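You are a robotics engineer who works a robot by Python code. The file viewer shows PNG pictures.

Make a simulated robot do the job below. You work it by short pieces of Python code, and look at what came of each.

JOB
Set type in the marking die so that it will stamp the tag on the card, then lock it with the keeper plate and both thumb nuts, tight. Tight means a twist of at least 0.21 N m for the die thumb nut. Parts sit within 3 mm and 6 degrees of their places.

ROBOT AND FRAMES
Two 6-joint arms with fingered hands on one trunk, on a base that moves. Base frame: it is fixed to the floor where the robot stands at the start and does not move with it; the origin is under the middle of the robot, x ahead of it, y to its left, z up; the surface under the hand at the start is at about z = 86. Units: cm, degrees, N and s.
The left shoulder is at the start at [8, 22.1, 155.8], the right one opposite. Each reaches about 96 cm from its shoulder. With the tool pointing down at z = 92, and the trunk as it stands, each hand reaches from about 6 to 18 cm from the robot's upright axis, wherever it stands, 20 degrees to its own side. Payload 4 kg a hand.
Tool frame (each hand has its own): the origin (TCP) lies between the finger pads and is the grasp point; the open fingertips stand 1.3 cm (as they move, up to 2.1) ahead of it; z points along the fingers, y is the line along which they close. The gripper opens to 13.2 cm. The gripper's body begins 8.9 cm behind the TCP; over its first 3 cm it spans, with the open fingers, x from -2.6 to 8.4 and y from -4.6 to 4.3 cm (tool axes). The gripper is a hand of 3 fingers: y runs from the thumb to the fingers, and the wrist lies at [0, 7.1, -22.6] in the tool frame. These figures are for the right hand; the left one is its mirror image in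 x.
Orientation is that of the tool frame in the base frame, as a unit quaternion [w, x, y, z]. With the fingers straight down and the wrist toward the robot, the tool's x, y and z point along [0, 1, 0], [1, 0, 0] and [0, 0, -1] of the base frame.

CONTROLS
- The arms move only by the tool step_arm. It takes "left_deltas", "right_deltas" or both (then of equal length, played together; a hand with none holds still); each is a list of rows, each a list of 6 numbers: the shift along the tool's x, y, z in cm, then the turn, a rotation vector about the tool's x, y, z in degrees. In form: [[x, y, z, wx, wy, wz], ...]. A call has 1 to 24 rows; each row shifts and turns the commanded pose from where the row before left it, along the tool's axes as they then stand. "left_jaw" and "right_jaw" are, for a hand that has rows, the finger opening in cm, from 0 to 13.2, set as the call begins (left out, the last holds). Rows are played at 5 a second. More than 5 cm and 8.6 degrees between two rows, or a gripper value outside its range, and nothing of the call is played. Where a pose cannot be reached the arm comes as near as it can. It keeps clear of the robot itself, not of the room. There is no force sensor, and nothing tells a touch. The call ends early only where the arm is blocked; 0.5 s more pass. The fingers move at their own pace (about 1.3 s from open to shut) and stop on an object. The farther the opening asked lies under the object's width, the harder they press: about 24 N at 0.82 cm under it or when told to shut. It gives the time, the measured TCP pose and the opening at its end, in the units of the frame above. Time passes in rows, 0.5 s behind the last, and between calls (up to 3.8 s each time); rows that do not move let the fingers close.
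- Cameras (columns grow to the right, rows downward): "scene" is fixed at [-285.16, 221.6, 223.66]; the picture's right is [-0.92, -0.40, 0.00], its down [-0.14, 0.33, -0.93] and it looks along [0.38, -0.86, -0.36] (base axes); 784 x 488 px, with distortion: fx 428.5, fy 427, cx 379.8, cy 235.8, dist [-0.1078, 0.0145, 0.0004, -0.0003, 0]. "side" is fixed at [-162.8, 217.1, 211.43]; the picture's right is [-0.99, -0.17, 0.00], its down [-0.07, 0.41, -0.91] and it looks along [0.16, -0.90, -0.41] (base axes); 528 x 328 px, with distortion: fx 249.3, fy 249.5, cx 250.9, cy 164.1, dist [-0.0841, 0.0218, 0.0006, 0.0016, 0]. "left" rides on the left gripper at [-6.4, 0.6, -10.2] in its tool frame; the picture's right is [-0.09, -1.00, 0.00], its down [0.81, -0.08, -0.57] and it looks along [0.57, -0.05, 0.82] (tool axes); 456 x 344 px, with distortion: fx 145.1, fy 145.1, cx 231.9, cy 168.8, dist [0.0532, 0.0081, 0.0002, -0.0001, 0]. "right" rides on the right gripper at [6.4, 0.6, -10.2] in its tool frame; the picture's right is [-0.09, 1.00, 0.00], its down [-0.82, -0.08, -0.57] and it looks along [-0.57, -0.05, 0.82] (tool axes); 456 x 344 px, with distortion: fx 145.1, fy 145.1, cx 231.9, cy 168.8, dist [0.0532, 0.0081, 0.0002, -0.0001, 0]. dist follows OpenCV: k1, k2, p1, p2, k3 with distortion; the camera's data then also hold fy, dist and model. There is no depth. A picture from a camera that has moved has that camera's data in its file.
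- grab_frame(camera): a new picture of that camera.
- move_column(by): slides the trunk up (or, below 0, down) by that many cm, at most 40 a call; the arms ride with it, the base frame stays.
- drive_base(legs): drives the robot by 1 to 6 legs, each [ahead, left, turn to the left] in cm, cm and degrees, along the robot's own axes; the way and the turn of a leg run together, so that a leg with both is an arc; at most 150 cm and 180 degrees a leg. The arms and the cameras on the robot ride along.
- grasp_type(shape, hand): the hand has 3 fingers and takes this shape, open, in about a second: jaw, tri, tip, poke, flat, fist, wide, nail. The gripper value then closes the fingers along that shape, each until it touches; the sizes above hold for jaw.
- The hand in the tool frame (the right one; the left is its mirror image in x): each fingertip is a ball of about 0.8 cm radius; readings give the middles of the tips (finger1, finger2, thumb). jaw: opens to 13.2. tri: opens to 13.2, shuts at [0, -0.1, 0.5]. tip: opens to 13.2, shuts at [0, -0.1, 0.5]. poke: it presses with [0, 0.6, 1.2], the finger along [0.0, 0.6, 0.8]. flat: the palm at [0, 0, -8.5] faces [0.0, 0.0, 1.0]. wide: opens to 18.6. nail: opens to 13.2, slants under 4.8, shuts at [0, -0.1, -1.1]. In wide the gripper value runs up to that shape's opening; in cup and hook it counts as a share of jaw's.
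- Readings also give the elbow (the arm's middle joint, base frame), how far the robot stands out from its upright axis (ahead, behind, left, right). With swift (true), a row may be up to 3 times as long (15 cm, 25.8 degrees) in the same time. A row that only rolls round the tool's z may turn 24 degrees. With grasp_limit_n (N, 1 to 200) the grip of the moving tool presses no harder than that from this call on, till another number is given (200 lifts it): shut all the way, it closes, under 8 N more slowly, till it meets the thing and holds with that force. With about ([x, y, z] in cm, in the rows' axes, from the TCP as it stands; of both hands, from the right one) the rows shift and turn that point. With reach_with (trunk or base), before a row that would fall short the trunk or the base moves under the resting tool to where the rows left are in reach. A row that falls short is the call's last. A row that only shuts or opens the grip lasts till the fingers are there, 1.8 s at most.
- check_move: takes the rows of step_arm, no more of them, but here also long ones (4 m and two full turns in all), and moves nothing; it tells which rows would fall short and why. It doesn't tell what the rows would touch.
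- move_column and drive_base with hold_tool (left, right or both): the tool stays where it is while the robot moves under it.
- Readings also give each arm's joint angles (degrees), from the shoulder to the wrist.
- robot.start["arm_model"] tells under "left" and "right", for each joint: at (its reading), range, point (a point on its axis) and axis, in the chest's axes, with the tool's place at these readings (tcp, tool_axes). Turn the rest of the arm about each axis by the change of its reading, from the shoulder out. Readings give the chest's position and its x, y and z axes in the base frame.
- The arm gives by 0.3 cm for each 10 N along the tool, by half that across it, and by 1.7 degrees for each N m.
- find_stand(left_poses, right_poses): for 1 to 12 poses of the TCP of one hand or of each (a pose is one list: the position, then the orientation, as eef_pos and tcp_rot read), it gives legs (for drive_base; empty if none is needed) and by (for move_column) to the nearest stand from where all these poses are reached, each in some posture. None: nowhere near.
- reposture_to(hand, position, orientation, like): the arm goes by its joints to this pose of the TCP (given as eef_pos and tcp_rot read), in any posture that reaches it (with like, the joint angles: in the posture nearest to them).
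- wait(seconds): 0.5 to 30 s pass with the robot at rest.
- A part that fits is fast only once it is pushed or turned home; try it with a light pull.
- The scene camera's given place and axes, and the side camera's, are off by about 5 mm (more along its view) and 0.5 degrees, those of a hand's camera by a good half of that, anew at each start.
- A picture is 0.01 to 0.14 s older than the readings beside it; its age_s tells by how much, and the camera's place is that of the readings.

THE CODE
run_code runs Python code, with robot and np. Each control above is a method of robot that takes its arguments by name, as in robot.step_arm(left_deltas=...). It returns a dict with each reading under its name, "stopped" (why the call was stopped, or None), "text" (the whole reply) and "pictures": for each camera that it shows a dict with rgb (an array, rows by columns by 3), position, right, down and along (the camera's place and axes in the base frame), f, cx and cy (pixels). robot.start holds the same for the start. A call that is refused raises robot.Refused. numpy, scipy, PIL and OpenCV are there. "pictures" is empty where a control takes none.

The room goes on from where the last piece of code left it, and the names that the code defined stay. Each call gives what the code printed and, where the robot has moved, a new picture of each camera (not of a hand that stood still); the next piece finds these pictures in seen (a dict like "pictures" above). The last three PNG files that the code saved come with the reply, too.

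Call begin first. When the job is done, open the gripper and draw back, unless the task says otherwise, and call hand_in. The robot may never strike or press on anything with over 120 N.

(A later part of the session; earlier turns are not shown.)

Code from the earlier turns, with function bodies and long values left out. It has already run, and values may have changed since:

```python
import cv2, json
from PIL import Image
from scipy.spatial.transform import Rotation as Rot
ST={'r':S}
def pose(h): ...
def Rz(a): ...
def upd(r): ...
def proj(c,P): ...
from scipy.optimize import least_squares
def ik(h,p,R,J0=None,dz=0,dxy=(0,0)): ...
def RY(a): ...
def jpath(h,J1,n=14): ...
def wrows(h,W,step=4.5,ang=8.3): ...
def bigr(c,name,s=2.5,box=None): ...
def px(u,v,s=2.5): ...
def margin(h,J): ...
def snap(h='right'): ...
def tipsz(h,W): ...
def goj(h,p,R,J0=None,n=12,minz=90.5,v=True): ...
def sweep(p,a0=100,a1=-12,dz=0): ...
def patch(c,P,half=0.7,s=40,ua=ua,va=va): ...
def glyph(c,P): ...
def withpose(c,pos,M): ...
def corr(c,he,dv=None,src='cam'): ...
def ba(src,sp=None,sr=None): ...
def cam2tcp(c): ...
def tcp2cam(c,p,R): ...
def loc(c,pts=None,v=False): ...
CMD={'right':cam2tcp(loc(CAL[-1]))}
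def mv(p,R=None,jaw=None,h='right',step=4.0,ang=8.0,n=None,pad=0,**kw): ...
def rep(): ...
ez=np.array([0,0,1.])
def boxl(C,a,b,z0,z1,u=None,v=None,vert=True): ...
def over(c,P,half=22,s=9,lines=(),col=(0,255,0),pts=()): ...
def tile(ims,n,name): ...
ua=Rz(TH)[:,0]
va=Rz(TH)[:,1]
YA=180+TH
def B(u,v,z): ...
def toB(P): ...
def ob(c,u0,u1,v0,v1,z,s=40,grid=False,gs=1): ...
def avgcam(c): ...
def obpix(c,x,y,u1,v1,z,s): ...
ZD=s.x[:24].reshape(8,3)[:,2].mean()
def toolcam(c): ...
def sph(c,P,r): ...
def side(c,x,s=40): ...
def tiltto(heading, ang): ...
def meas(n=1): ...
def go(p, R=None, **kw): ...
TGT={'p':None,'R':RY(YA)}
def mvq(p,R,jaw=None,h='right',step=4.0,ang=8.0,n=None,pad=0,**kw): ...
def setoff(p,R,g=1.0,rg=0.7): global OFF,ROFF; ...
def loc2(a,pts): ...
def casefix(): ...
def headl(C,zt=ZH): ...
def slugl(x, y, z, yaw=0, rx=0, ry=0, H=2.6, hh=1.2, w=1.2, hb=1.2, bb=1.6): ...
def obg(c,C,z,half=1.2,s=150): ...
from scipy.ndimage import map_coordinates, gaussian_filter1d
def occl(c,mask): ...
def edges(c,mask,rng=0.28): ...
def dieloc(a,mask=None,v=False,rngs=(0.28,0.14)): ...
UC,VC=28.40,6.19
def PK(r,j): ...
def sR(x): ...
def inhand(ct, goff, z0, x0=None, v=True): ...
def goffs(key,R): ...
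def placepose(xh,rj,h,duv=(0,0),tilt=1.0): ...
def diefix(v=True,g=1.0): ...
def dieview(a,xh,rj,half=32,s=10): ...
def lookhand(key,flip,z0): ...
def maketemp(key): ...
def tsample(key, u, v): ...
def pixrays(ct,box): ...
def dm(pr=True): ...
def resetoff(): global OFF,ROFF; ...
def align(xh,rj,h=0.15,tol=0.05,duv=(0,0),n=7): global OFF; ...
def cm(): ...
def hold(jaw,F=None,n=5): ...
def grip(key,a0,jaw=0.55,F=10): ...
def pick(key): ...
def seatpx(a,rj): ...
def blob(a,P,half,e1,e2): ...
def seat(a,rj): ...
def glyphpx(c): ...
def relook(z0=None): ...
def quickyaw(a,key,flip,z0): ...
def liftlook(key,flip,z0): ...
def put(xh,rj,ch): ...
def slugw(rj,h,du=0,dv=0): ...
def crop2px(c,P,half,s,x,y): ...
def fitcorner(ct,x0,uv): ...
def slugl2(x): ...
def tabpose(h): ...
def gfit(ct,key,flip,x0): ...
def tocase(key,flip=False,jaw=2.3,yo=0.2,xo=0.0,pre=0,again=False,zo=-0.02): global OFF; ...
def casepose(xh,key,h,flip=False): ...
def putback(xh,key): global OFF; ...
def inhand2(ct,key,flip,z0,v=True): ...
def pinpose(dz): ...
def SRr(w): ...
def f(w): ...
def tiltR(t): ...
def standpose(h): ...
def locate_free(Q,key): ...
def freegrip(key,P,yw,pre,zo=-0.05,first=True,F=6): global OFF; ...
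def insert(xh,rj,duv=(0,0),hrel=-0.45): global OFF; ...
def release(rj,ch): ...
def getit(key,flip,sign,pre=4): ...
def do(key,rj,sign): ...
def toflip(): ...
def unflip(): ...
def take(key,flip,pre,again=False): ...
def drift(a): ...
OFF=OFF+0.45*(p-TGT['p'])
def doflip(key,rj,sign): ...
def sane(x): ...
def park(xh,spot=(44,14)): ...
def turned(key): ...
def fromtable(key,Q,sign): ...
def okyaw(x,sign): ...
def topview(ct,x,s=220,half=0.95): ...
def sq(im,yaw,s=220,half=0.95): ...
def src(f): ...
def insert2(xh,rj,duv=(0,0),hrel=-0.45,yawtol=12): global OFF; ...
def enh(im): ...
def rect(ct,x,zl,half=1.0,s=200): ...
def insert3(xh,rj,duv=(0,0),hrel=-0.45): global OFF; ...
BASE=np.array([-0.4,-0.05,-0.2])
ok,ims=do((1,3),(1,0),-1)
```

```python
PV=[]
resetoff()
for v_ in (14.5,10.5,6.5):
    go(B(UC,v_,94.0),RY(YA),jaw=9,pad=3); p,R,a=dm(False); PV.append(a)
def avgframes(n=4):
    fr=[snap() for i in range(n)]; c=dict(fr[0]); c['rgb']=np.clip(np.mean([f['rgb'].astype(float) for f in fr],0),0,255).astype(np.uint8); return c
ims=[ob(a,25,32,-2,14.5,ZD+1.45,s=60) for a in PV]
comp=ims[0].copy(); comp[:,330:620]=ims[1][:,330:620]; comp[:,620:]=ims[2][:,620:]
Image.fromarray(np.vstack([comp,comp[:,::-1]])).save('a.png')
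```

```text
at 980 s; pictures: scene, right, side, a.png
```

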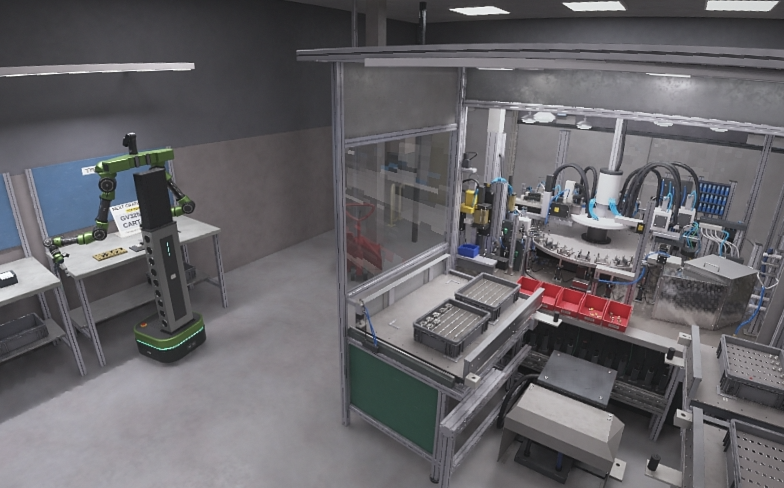

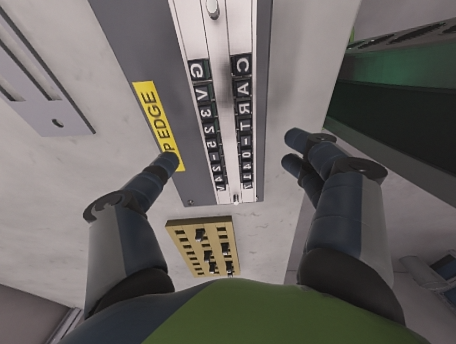

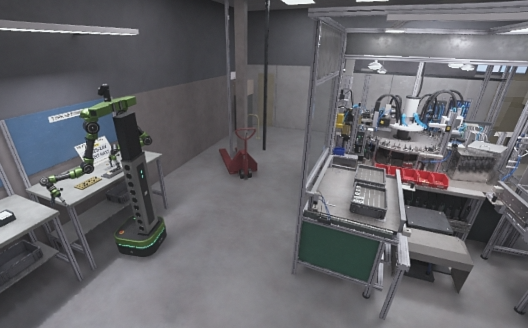

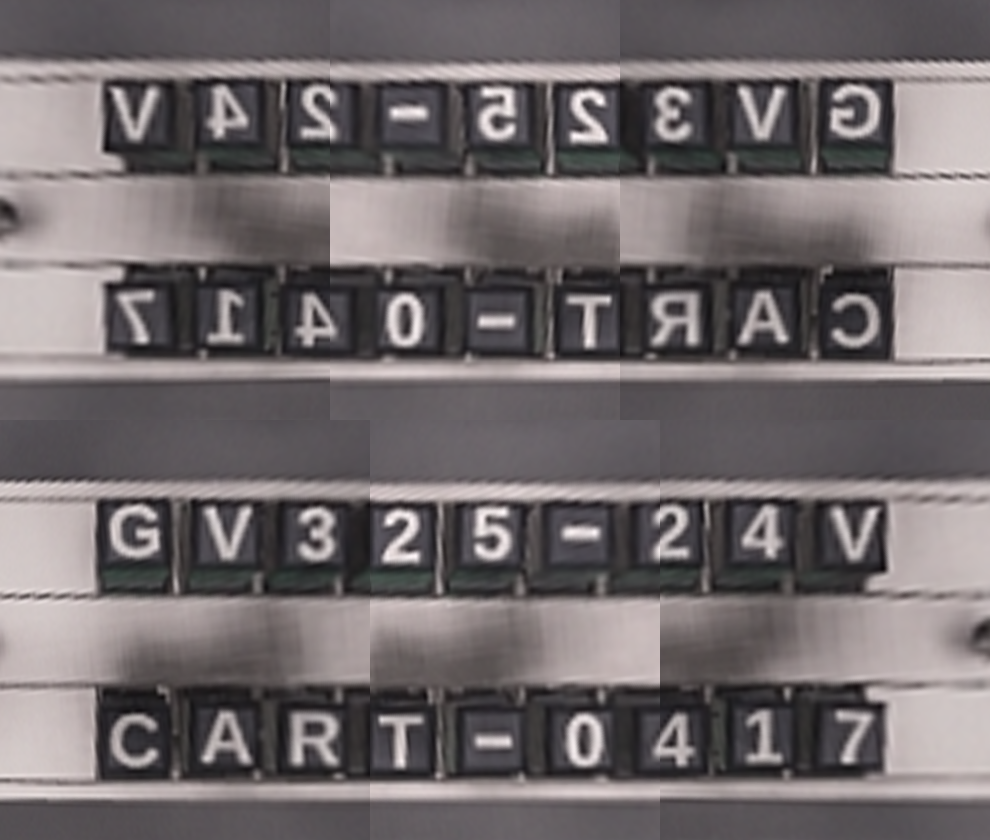

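```python
r=upd(robot.move_column(by=4)); print(r['chest position'],r['right_eef_pos'],r['left_eef_pos'])
r=upd(robot.drive_base(legs=[[-3,-14.3,0]])); print(r['robot x, y, heading'],r['right_eef_pos'],r['left_eef_pos'],r['stopped'])
hold(9,n=2)
p,R=pose('right'); print(p,Rot.from_matrix(R@RY(YA).T).as_rotvec(degrees=True))
p1,R1,a=meas(); p2,R2,a2=dm(False); print(p1,p2,Rot.from_matrix(R1@RY(YA).T).as_rotvec(degrees=True),Rot.from_matrix(R2@RY(YA).T).as_rotvec(degrees=True))
```

```text
[3.1, 14.81, 155.69] [28.73, 0.03, 97.93] [31.38, 74.17, 95.52]
[0.0, 0.68, 0.3] [25.87, -13.7, 97.98] [28.41, 60.49, 95.62] None
[ 25.86 -13.93  97.91] [ 0.22 -0.27 -0.51]
few edges 0
[ 25.91 -13.88  97.93] [ 25.91 -13.88  97.93] [ 0.22 -0.24 -0.5 ] [ 0.22 -0.24 -0.5 ]
at 984 s; pictures: scene, right, left, side
```

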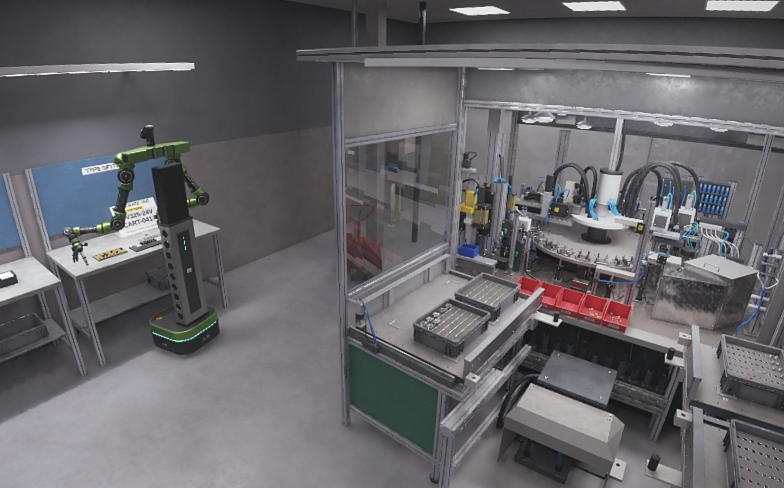

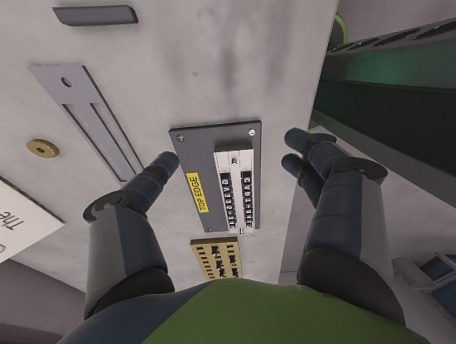

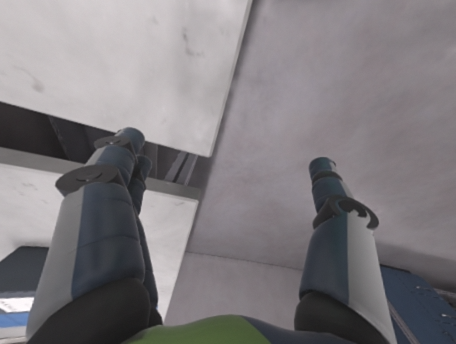

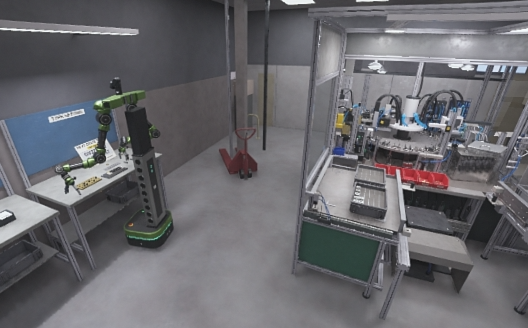

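```python
def resync():
    global BASE
    p1,R1,a=meas(); CMD['right']=(p1.copy(),R1.copy()); TGT['p']=p1.copy(); TGT['R']=R1.copy(); BASE=np.zeros(3); resetoff()
resync()
for v_ in (9,2,-5,-10):
    print(v_,[ik('right',B(47,v_,z),RY(YA)) for z in (94,86)])
print(toB(np.array([45.5,-15,86])),toB(np.array([54.8,-17.7,86])),toB(np.array([56.3,-48.9,86])))
```

```text
9 [(array([ -33.,    2.,    0.,   91.,  -30.,  -66., -129.]), 0.0), (array([ -33.,    4.,    0.,   75.,  -34.,  -54., -120.]), 0.0)]
2 [(array([ -25.,   -5.,    0.,   99.,  -26.,  -63., -137.]), 0.0), (array([ -25.,   -3.,    0.,   83.,  -30.,  -51., -129.]), 0.0)]
-5 [(array([ -15.,  -11.,    0.,  104.,  -20.,  -58., -148.]), 0.0), (array([ -15.,   -9.,    0.,   89.,  -24.,  -46., -141.]), 0.0)]
-10 [(array([  -6.,  -14.,    0.,  107.,  -14.,  -55., -158.]), 0.0), (array([  -6.,  -12.,    0.,   91.,  -17.,  -43., -153.]), 0.0)]
[47.66 -4.88 86.  ] [57.32 -5.52 86.  ] [ 65.49 -35.67  86.  ]
at 984 s; pictures: none, as the robot has not moved
```

```python
KV=[]
for u_,v_ in ((47.6,-8),(47.6,-2),(47.6,4),(47.6,9.5)):
    go(B(u_,v_,90.5 if KV else 94),RY(YA),jaw=11,pad=2)
    if not KV: go(B(u_,v_,90.5),RY(YA),pad=2)
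    go(B(u_,v_,90.4),RY(YA),n=1,pad=2)
    KV.append(avgcam(avgframes(3))); print(toB(cam2tcp(KV[-1])[0]))
ims=[ob(a,42.5,52.5,-18,8,86.2,s=38,grid=True) for a in KV]
Image.fromarray(np.vstack(ims[:2])).save('a.png'); Image.fromarray(np.vstack(ims[2:])).save('b.png')
```

```text
[47.5  -8.21 90.45]
[47.6  -2.13 90.31]
[47.6   4.03 90.36]
[47.62  9.43 90.35]
at 993 s; pictures: scene, right, side, a.png, b.png
```

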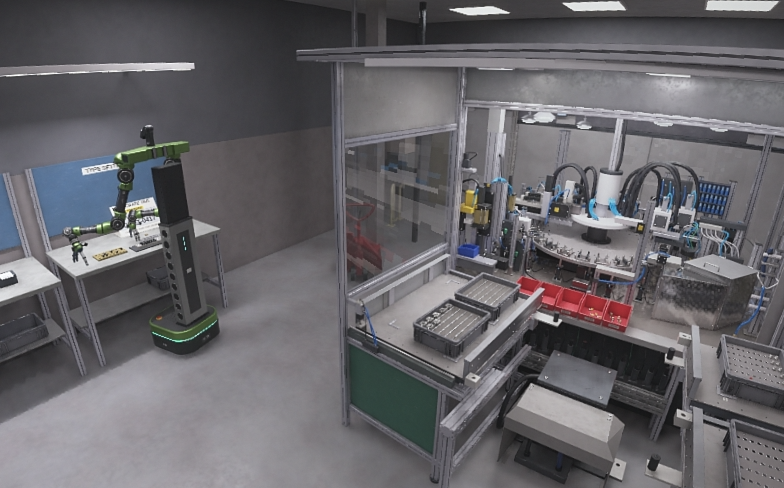

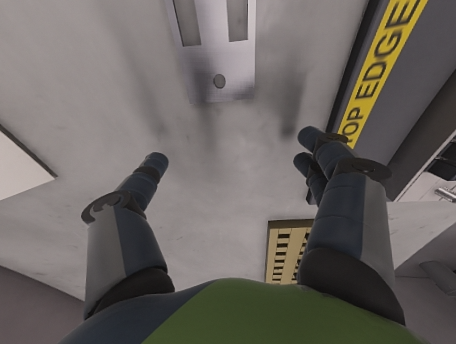

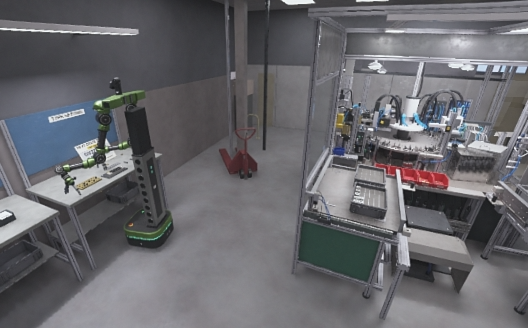

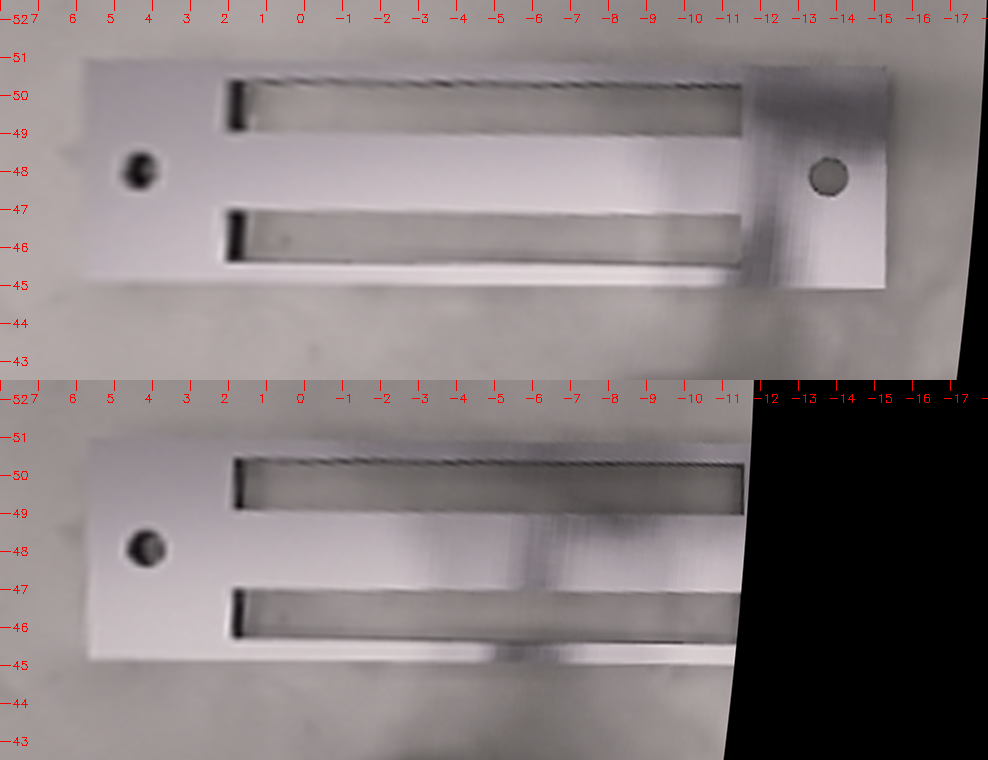

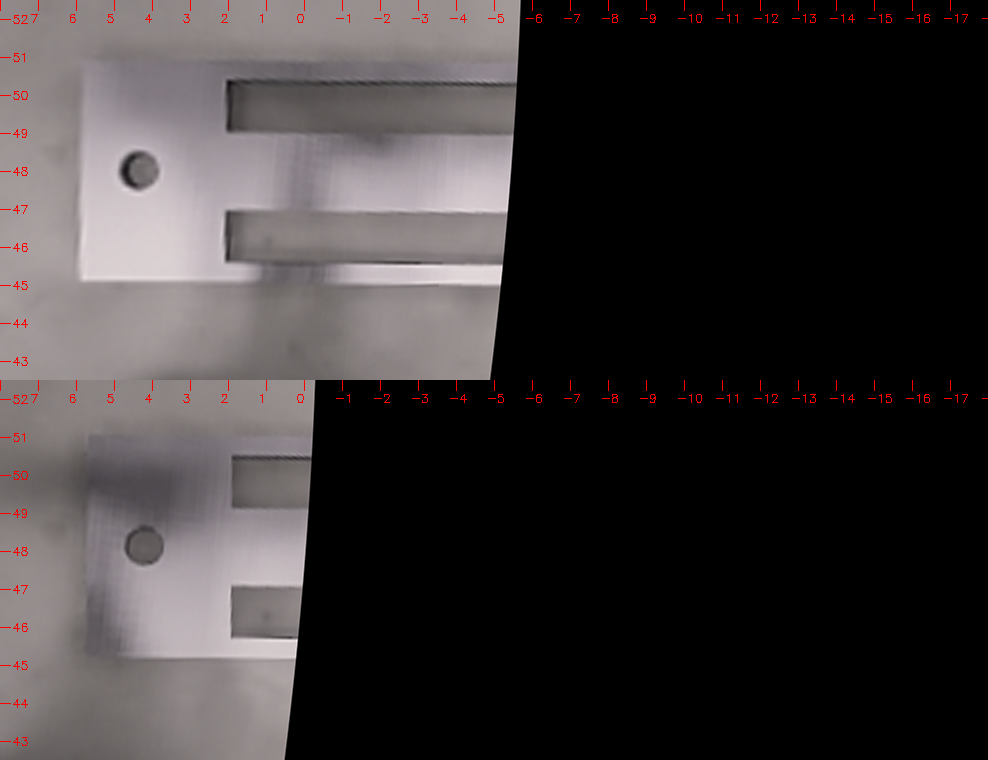

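```python
go(B(47.95,-4.78,91.0),RY(YA-0.6),pad=1)
ims=[]
for shp in ('tip','nail'):
    r=upd(robot.grasp_type(shape=shp,hand='right'))
    for jw in (7.0,5.8,4.6):
        hold(jw,n=5); c=snap(); print(shp,jw,c['gap'],c['tips'].tolist())
        ims.append(cv2.resize(c['rgb'][100:230,140:330],None,fx=2.2,fy=2.2,interpolation=cv2.INTER_CUBIC))
Image.fromarray(np.vstack([np.hstack(ims[:3]),np.hstack(ims[3:])])).save('a.png')
```

```text
tip 7.0 7.04 [[1.23, 4.23, 0.56], [-1.18, 4.34, 0.42], [-0.03, -4.42, 0.44]]
tip 5.8 5.85 [[1.22, 3.67, 0.49], [-1.2, 3.64, 0.49], [0.01, -3.81, 0.36]]
tip 4.6 4.62 [[1.22, 3.08, 0.49], [-1.14, 3.15, 0.68], [0.01, -3.21, 0.36]]
nail 7.0 7.0 [[1.2, 4.27, 0.46], [-1.18, 4.33, 0.39], [0.03, -4.37, 0.26]]
nail 5.8 5.81 [[1.18, 3.72, -0.47], [-1.19, 3.66, -0.4], [0.0, -3.81, -0.47]]
nail 4.6 4.63 [[1.22, 3.06, -1.1], [-1.21, 3.09, -1.03], [-0.02, -3.21, -1.16]]
at 1007 s; pictures: scene, right, side, a.png
```

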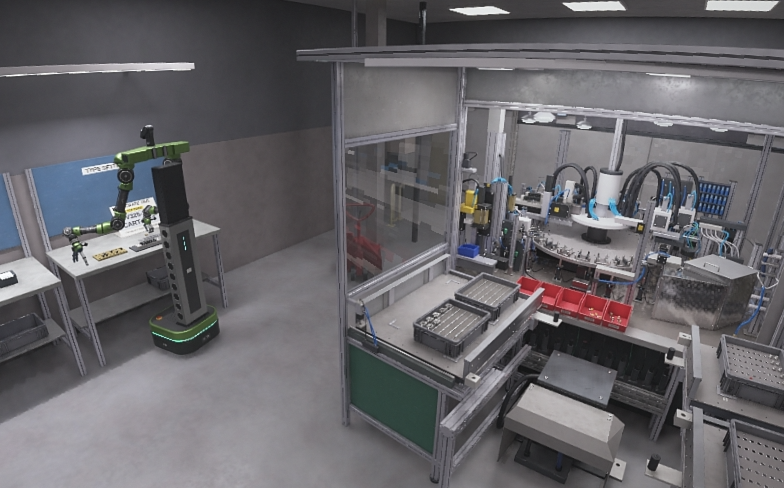

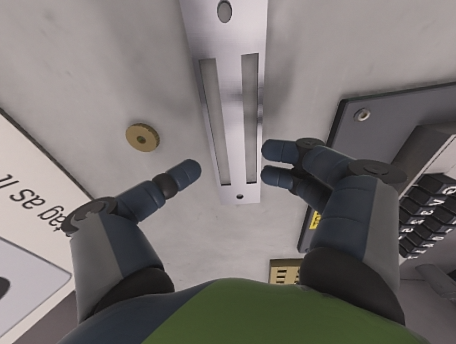

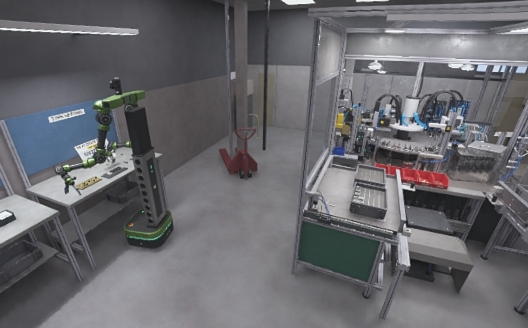

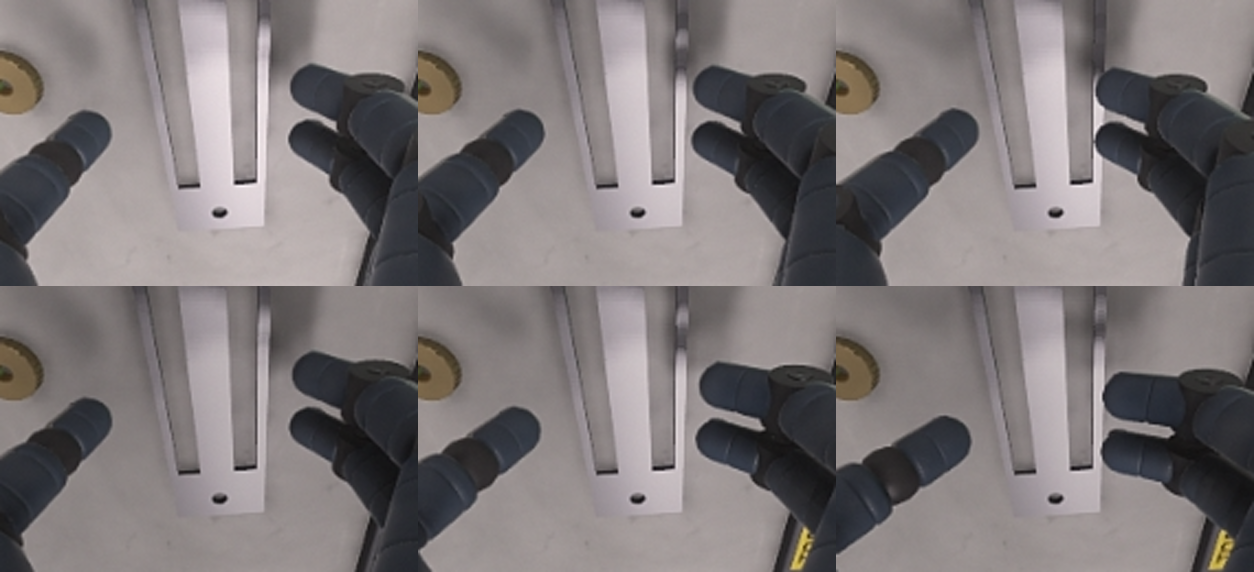

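```python
ims=[]
for shp in ('jaw','tri','wide'):
    r=upd(robot.grasp_type(shape=shp,hand='right'))
    hold(5.8,n=7); c=avgframes(3); print(shp,c['gap'],c['tips'].tolist())
    ims.append(enh(cv2.resize(c['rgb'][110:215,150:320],None,fx=3,fy=3,interpolation=cv2.INTER_CUBIC)))
r=upd(robot.grasp_type(shape='nail',hand='right')); hold(5.8,n=7); c=avgframes(3)
ims.append(enh(cv2.resize(c['rgb'][110:215,150:320],None,fx=3,fy=3,interpolation=cv2.INTER_CUBIC)))
Image.fromarray(np.vstack([np.hstack(ims[:2]),np.hstack(ims[2:])])).save('a.png')
```

```text
jaw 5.81 [[1.23, 3.77, 0.55], [-1.19, 3.73, 0.46], [0.01, -3.8, 0.32]]
tri 5.8 [[1.18, 3.86, 0.67], [-1.17, 3.8, 0.62], [-0.05, -3.77, 0.4]]
wide 5.81 [[1.18, 3.72, 0.43], [-1.18, 3.7, 0.53], [0.0, -3.8, 0.37]]
at 1023 s; pictures: scene, right, side, a.png
```

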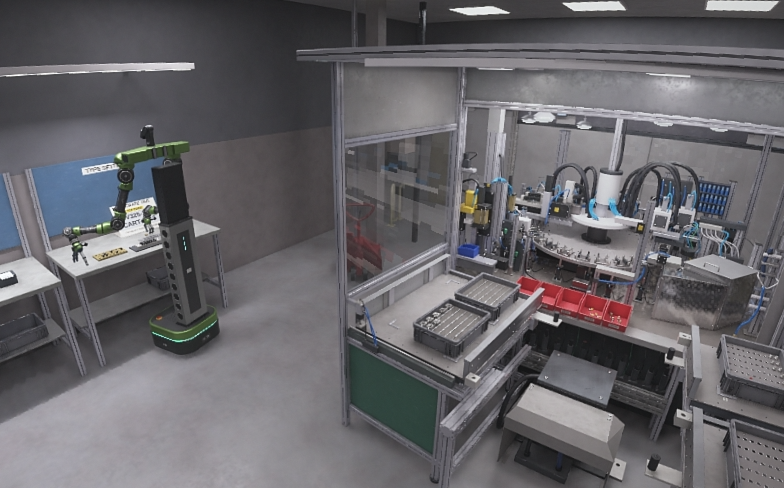

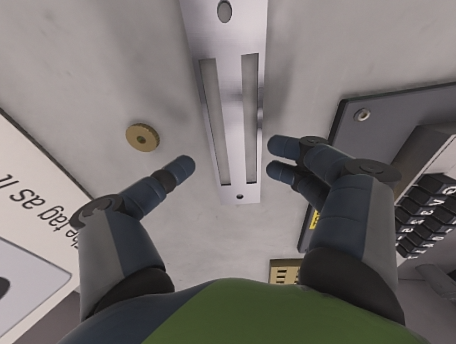

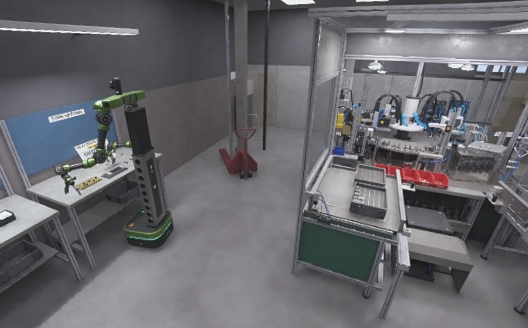

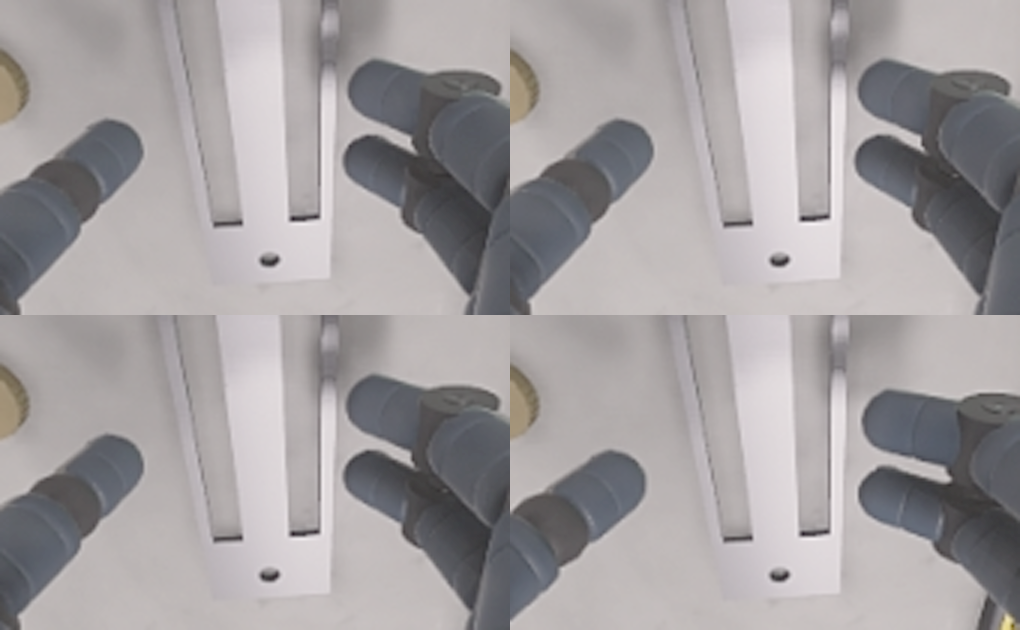

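```python
PLM=dict(L=10.5,W=2.93,wl=6.72,w0=1.01,w1=2.39,hs=8.98,hr=0.5)
# plate frame: axis0 = across (u), axis1 = along (v), axis2 = up; origin in the middle of its top face
RB=np.c_[ua,va,ez]
def plR(x): return RB@Rz(x[3])@Rot.from_rotvec(np.radians([x[4],x[5],0])).as_matrix()
def plpts(M):
    E=[]
    for s in (1,-1):
        for a_ in np.arange(-6.2,6.3,0.4):
            E.append(([s*M['w0'],a_,0],[s,0,0],'w0')); E.append(([s*M['w1'],a_,0],[-s,0,0],'w1'))
        for a_ in np.arange(-10,10.1,0.5): E.append(([s*M['W'],a_,0],[s,0,0],'W'))
        for b_ in (1.35,1.55,1.85,2.05):
            for t in (1,-1): E.append(([t*b_,s*M['wl'],0],[0,-s,0],'wl'))
        for b_ in np.arange(-2.5,2.6,.5): E.append(([b_,s*M['L'],0],[0,s,0],'L'))
        for t in np.radians(np.arange(0,360,22.5)):
            d=np.array([np.cos(t),np.sin(t),0]); E.append((np.array([0,s*M['hs'],0])+M['hr']*d,-d,'h'))
    return np.array([e[0] for e in E],float),np.array([e[1] for e in E],float),np.array([e[2] for e in E])
def fingermask(c):
    im=cv2.GaussianBlur(c['rgb'],(3,3),0).astype(int)
    m=((im[...,2]-im[...,0]>10)&(im.mean(2)<125)).astype(np.uint8)
    m=cv2.morphologyEx(m,cv2.MORPH_OPEN,np.ones((4,4),np.uint8))
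    return cv2.dilate(m,np.ones((7,7),np.uint8))>0
def pledges(c,P0,Rp,M,rng,kinds,thr=8):
    g=c['rgb'].astype(float).mean(2); Q,N,kd=plpts(M); fm=fingermask(c)
    A=proj(c,P0+Q@Rp.T); T=np.cross([0,0,1],N)
    Bq=proj(c,P0+(Q+.05*T)@Rp.T); Nq=proj(c,P0+(Q+.05*N)@Rp.T); out=[]
    t=np.arange(-rng-1.5,rng+1.5,.05)
    for i in range(len(Q)):
        a=A[i]
        if kd[i] not in kinds or not(4<a[0]<451 and 3<a[1]<270) or fm[int(a[1]),int(a[0])]: continue
        tn=Bq[i]-a; tn/=np.linalg.norm(tn); nr=np.array([tn[1],-tn[0]]); nr*=np.sign(nr@(Nq[i]-a))
        pr=map_coordinates(g,[a[1]+t*nr[1],a[0]+t*nr[0]],order=3,mode='nearest'); s_=-gaussian_filter1d(pr,6,order=1)*20
        if kd[i] in 'WL': s_=abs(s_)
        s_[abs(t)>rng]=-1; k=np.argmax(s_)
        if s_[k]>thr and abs(t[k])<rng-.1: out.append((i,a+t[k]*nr,nr))
    return out
def plfit(c,x0,free=(0,1,3),M=PLM,kinds=('w0','w1','wl','h','W','L'),rngs=(3,1.5,1.2),pr=True):
    x=np.array(x0,float); Q,N,kd=plpts(M); free=list(free)
    for rng in rngs:
        E=pledges(c,B(*x[:3]),plR(x),M,rng,kinds); I=[e[0] for e in E]; m=np.array([e[1] for e in E]); nr=np.array([e[2] for e in E])
        def f(w):
            y=x.copy(); y[free]=w
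            return ((proj(c,B(*y[:3])+Q[I]@plR(y).T)-m)*nr).sum(1)/.25
        s=least_squares(f,x[free],loss='soft_l1',x_scale=np.array([.05,.05,.05,.3,.5,1])[free]); x[free]=s.x
    res=f(s.x)*.25
    if pr: print('  plate',np.round(x,2),{k:(int((kd[I]==k).sum()),round(float(np.median(res[kd[I]==k])),2)) for k in kinds if (kd[I]==k).any()},'rms',round(float(np.sqrt(np.mean(res**2))),2))
    return x
def pllines(x,M=PLM,dz=0):
    R=plR(x); P=B(*x[:3])+dz*R[:,2]; L=[]
    def rect(b0,b1,a0,a1):
        q=[P+R@np.array(t+(0,)) for t in ((b0,a0),(b1,a0),(b1,a1),(b0,a1))]
        return [(q[i],q[(i+1)%4]) for i in range(4)]
    L+=rect(-M['W'],M['W'],-M['L'],M['L'])+rect(M['w0'],M['w1'],-M['wl'],M['wl'])+rect(-M['w0'],-M['w1'],-M['wl'],M['wl'])
    for s in (1,-1):
        q=[P+R@np.array([M['hr']*np.cos(t),s*M['hs']+M['hr']*np.sin(t),0]) for t in np.linspace(0,2*np.pi,13)]
        L+=[(q[i],q[i+1]) for i in range(12)]
    return L
XP=np.array([47.95,-4.78,86.25,-0.6,0,0])
for a in KV[:3]: plfit(a,XP,free=(0,1,2,3))
p,R,a=meas(); x=plfit(a,XP,free=(0,1,2,3)); x=plfit(a,XP,free=(0,1,2,3,4,5))
Image.fromarray(over(a,B(47.95,-7,86.2),half=110,s=4,lines=pllines(x))).save('a.png')
```

```text
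plate [47.93 -4.82 86.28 -0.57  0.    0.  ] {'w0': (64, -0.05), 'w1': (64, 0.2), 'wl': (13, -0.1), 'h': (32, -0.05), 'W': (54, 0.15), 'L': (11, -0.05)} rms 0.25
  plate [47.98 -4.84 86.19 -0.56  0.    0.  ] {'w0': (62, -0.09), 'w1': (64, 0.05), 'wl': (10, -0.08), 'h': (16, -0.13), 'W': (42, 0.21), 'L': (7, -0.3)} rms 0.25
  plate [47.92 -4.68 86.25 -0.57  0.    0.  ] {'w0': (31, -0.05), 'w1': (35, 0.15), 'wl': (8, 0.0), 'h': (16, 0.02), 'W': (29, 0.3), 'L': (11, -0.1)} rms 0.28
  plate [48.04 -4.8  86.29 -0.55  0.    0.  ] {'w0': (63, -0.0), 'w1': (62, 0.25), 'wl': (16, 0.02), 'h': (28, -0.03), 'W': (62, 0.25), 'L': (7, -0.15)} rms 0.26
  plate [48.04 -4.8  86.28 -0.55  0.17  0.17] {'w0': (63, -0.04), 'w1': (61, 0.29), 'wl': (16, -0.0), 'h': (28, -0.03), 'W': (63, 0.2), 'L': (7, -0.05)} rms 0.26
at 1023 s; pictures: a.png
```

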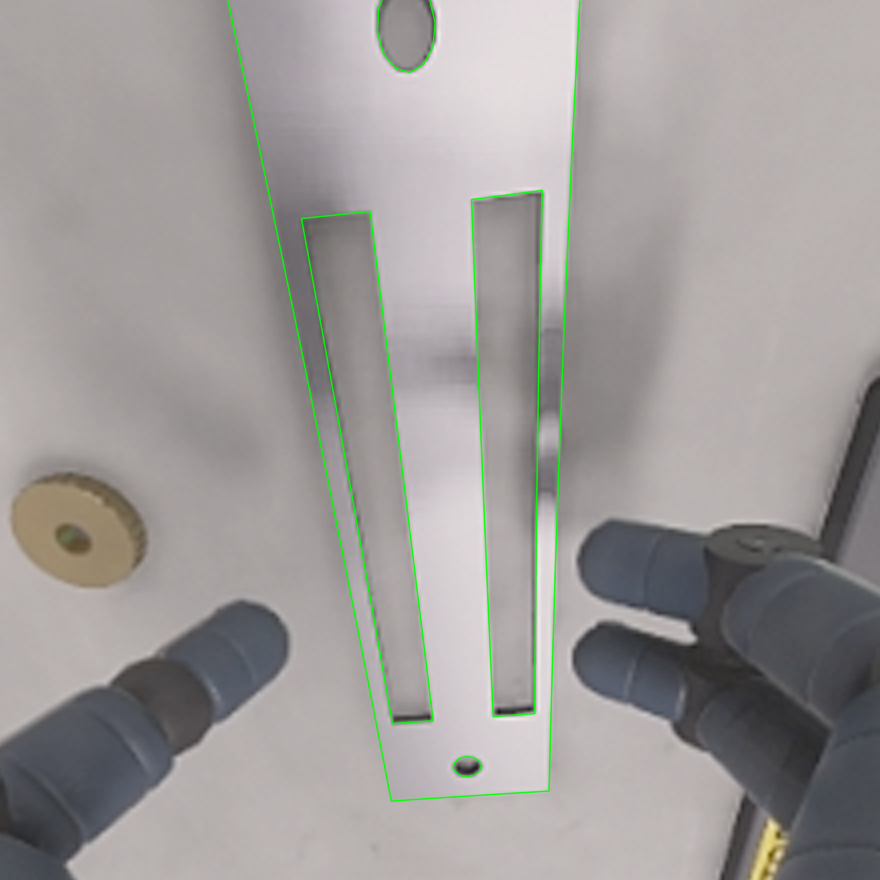

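```python
PLM.update(W=2.91,w1=2.41)
XP=np.array([47.96,-4.8,86.26,-0.56,0,0])
def plm(x0=None,pr=False):
    # hand pose as seen from the plate lying at XP
    p,R,a=meas(); x=plfit(a,XP if x0 is None else x0,free=(0,1,2,3),pr=pr); return p+B(*XP[:3])-B(*x[:3]),R,a,x
RP=RY(YA+XP[3]); PC=B(XP[0],XP[1],0)-0.04*RP[:,1]*-1
resetoff(); hold(6.3,n=4)
for z in (88.0,87.5,87.2,87.0,86.85,86.7,86.55,86.4):
    go(PC+z*ez,RP,n=2 if z<87.9 else 4,pad=1); p,R,a,x=plm(); e=toB(p-TGT['p']); print(z,e,a['tips'][:,2],a['gap'],ST['r']['chest position'][0])
    if z>87.1: OFF=OFF+0.5*(p-TGT['p'])
    elif e[2]>0.2: break
Image.fromarray(enh(cv2.resize(a['rgb'][100:215,150:320],None,fx=5,fy=5,interpolation=cv2.INTER_CUBIC))).save('a.png')
```

```text
88.0 [ 0.1  -0.    0.03] [-0.15 -0.17 -0.17] 6.29 0.4
87.5 [0.05 0.03 0.02] [-0.15 -0.17 -0.17] 6.29 0.4
87.2 [0.02 0.   0.03] [-0.15 -0.17 -0.17] 6.29 0.4
87.0 [ 0.03 -0.02  0.01] [-0.15 -0.17 -0.17] 6.29 0.4
86.85 [-0.03 -0.02  0.02] [-0.15 -0.17 -0.17] 6.29 0.4
86.7 [ 0.02 -0.05  0.13] [-0.15 -0.17 -0.16] 6.28 0.23
86.55 [ 0.01 -0.03  0.26] [-0.15 -0.17 -0.16] 6.24 0.2
at 1030 s; pictures: scene, right, side, a.png
```

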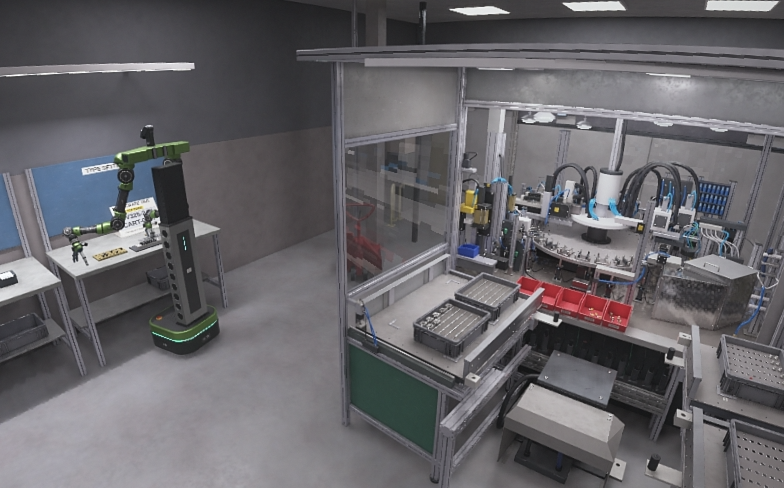

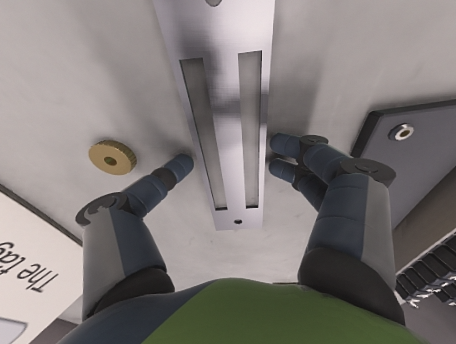

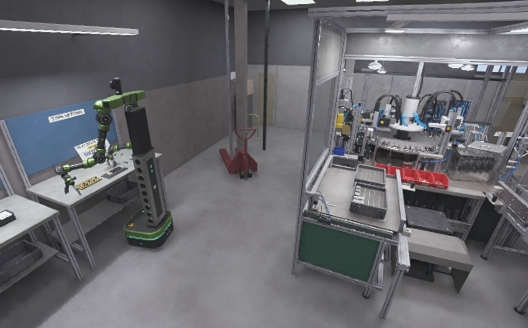

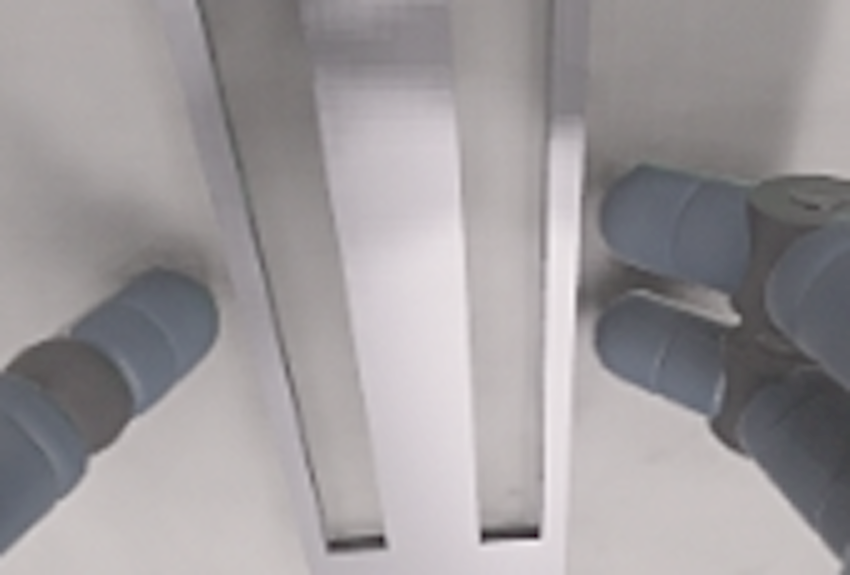

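```python
ims=[]
for jw,z in ((5.9,86.35),(5.55,86.15),(5.2,85.95)):
    go(PC+z*ez,RP,jaw=jw,n=1,pad=2,grasp_limit_n=20); p,R,a,x=plm(); e=toB(p-TGT['p']); print(jw,z,e,a['tips'].tolist(),a['gap'],ST['r']['chest position'][0],x[:4])
    ims.append(enh(cv2.resize(a['rgb'][115:200,160:310],None,fx=5,fy=5,interpolation=cv2.INTER_CUBIC)))
    if e[2]>0.5: break
Image.fromarray(np.vstack(ims[-2:])).save('a.png')
```

```text
5.9 86.35 [ 0.03 -0.    0.19] [[1.21, 3.47, -0.21], [-1.22, 3.5, -0.38], [0.04, -3.45, -0.48]] 5.85 0.22 [47.96 -4.72 86.29 -0.55]
5.55 86.15 [0.   0.02 0.2 ] [[1.16, 3.55, -0.59], [-1.16, 3.54, -0.54], [-0.06, -3.4, -0.67]] 5.53 0.23 [48.03 -4.75 86.32 -0.6 ]
5.2 85.95 [0.03 0.02 0.27] [[1.22, 3.47, -0.68], [-1.11, 3.57, -0.7], [0.05, -3.36, -0.85]] 5.38 0.19 [47.98 -4.82 86.22 -0.59]
at 1033 s; pictures: scene, right, side, a.png
```

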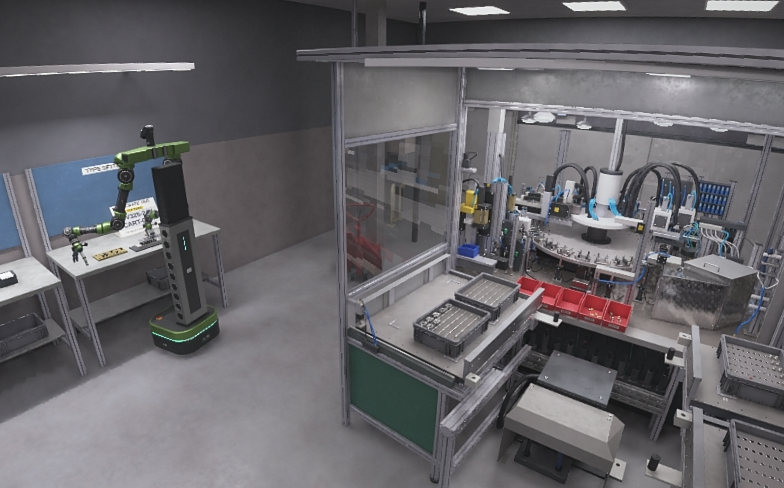

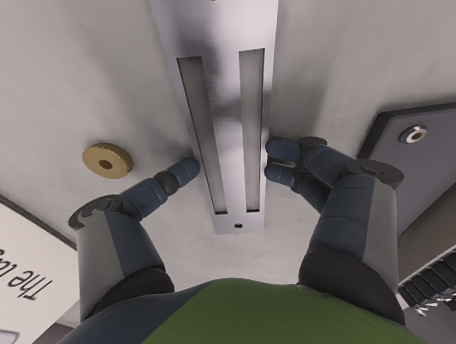

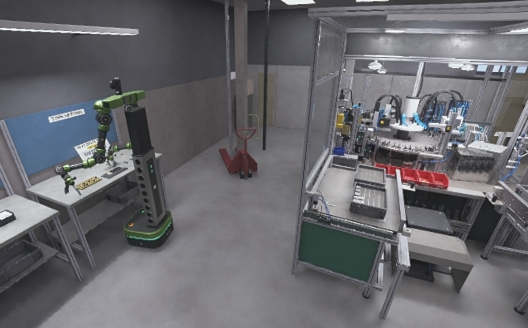

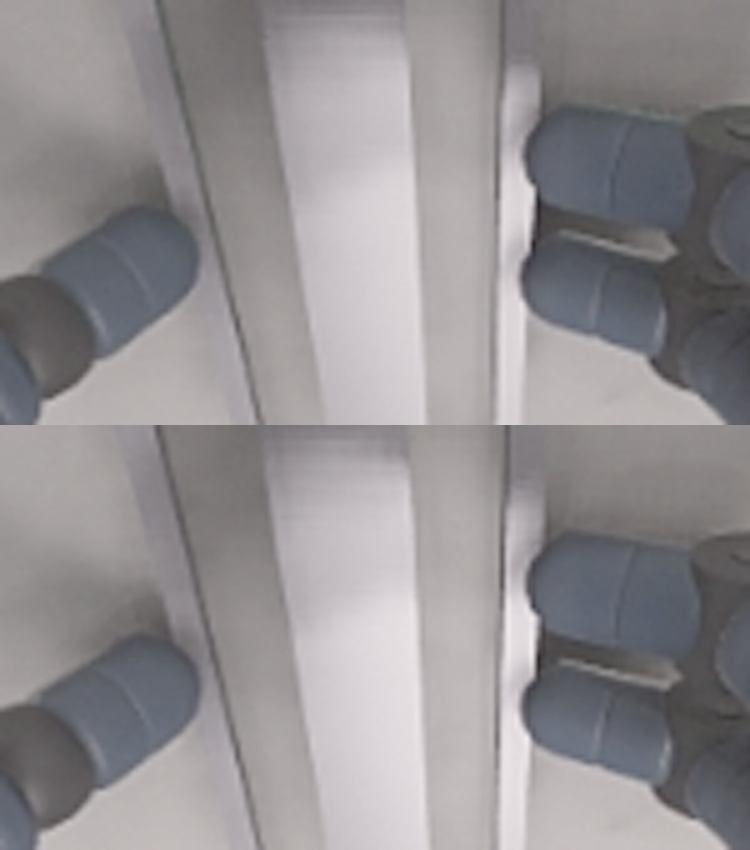

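```python
ims=[]
hold(0,12,n=4); p,R,a,x=plm(); print(toB(p-TGT['p']),a['tips'].tolist(),a['gap'],x[:4])
ims.append(enh(cv2.resize(a['rgb'][115:200,160:310],None,fx=5,fy=5,interpolation=cv2.INTER_CUBIC)))
if a['gap']>5.0:
    go(PC+86.8*ez,RP,n=3,pad=2); p,R,a=meas(); x=plfit(a,XP+[0,0,0.3,0,0,0],free=(0,1,2,3,4,5),rngs=(4,2,1.2)); print(toB(p-TGT['p']),a['tips'].tolist(),a['gap'])
    ims.append(enh(cv2.resize(a['rgb'][115:200,160:310],None,fx=5,fy=5,interpolation=cv2.INTER_CUBIC)))
Image.fromarray(np.vstack(ims[-2:])).save('a.png')
```

```text
[0.03 0.02 0.27] [[1.22, 3.47, -0.68], [-1.11, 3.57, -0.7], [0.05, -3.36, -0.85]] 5.38 [47.99 -4.82 86.22 -0.58]
  plate [47.95 -4.73 86.18 -0.6   0.18  0.04] {'w0': (58, -0.1), 'w1': (47, -0.09), 'wl': (16, -0.02), 'h': (15, -0.34), 'W': (33, -0.05), 'L': (5, -0.07)} rms 0.22
[-0.06  0.13 -0.23] [[1.21, 2.9, -0.95], [-1.17, 2.88, -1.0], [0.0, -2.8, -1.09]] 3.87
at 1036 s; pictures: scene, right, side, a.png
```

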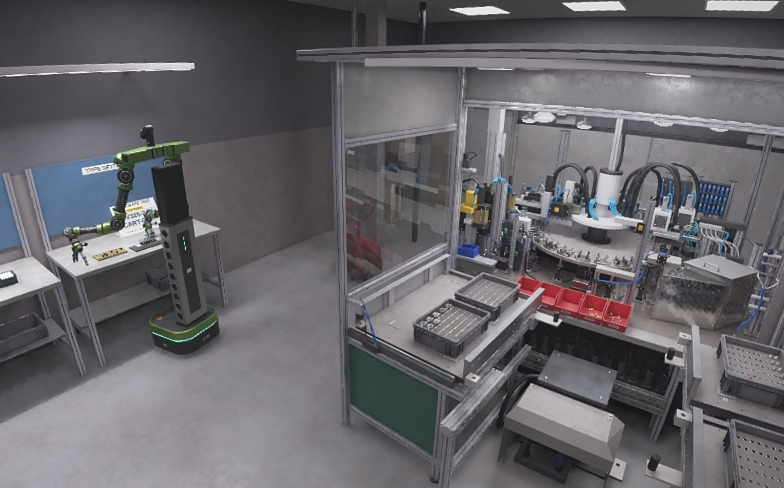

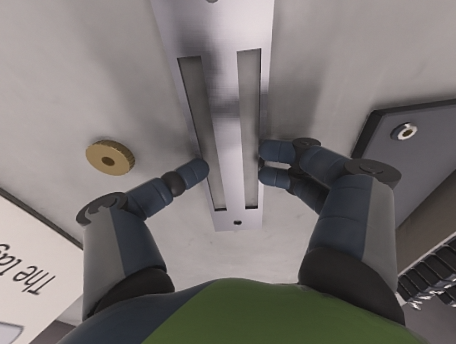

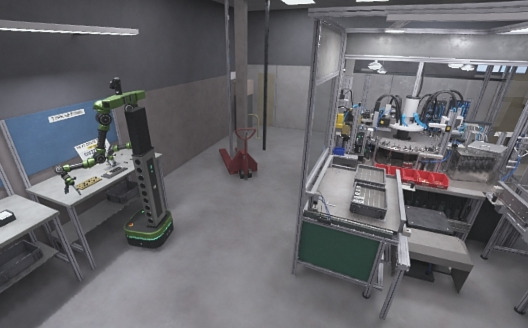

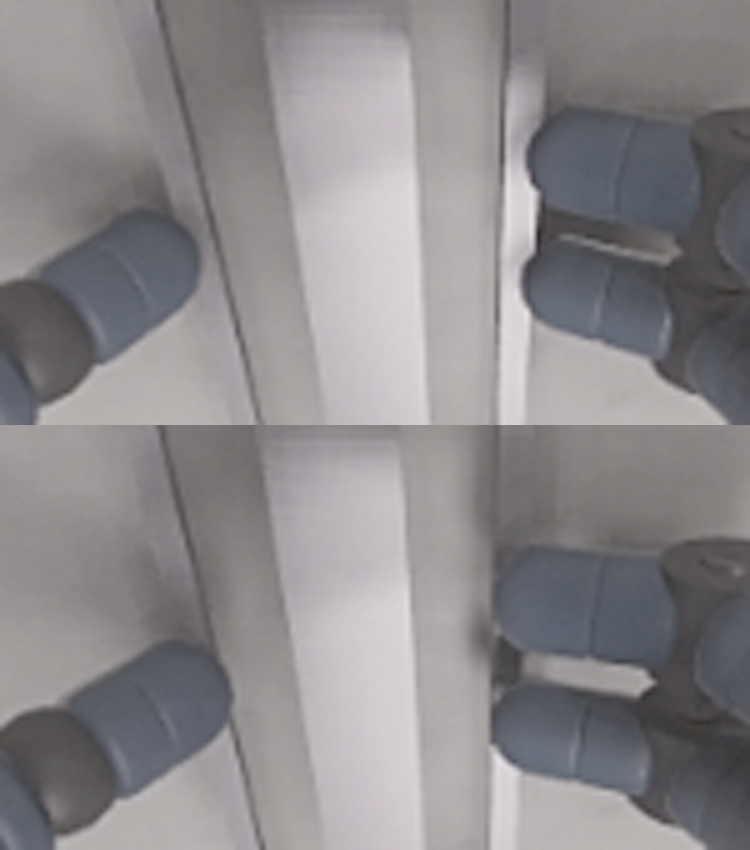

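```python
print(snap()['gap'])
hold(2.1,n=3); go(PC+87.0*ez,RP,n=2,pad=1)
for z in (86.7,86.4,86.2,86.05,85.9,85.75,85.6):
    go(PC+z*ez,RP,n=1,pad=1); p,R,a,x=plm(); e=toB(p-TGT['p']); print(z,e,a['tips'][:,1:].tolist(),a['gap'],ST['r']['chest position'][0])
    if z>86.3: OFF=OFF+0.5*(p-TGT['p'])
    elif e[2]>0.2: break
def zoomg(a,s=6): return enh(cv2.resize(a['rgb'][120:205,170:300],None,fx=s,fy=s,interpolation=cv2.INTER_CUBIC))
Image.fromarray(zoomg(a)).save('a.png')
```

```text
3.87
86.7 [-0.03 -0.1  -0.1 ] [[1.92, -1.0], [1.88, -1.17], [-1.96, -1.2]] 2.13 0.33
86.4 [-0.05 -0.06 -0.06] [[1.92, -1.0], [1.88, -1.17], [-1.96, -1.2]] 2.13 0.32
86.2 [0.   0.06 0.04] [[1.92, -1.0], [1.88, -1.17], [-1.96, -1.2]] 2.13 0.32
86.05 [0.07 0.05 0.07] [[1.92, -1.0], [1.88, -1.17], [-1.96, -1.2]] 2.13 0.32
85.9 [ 0.07 -0.01  0.15] [[1.92, -1.0], [1.88, -1.17], [-1.96, -1.2]] 2.08 0.31
85.75 [ 0.02 -0.    0.25] [[1.79, -1.08], [1.78, -1.1], [-1.96, -1.2]] 2.09 0.25
at 1043 s; pictures: scene, right, side, a.png
```

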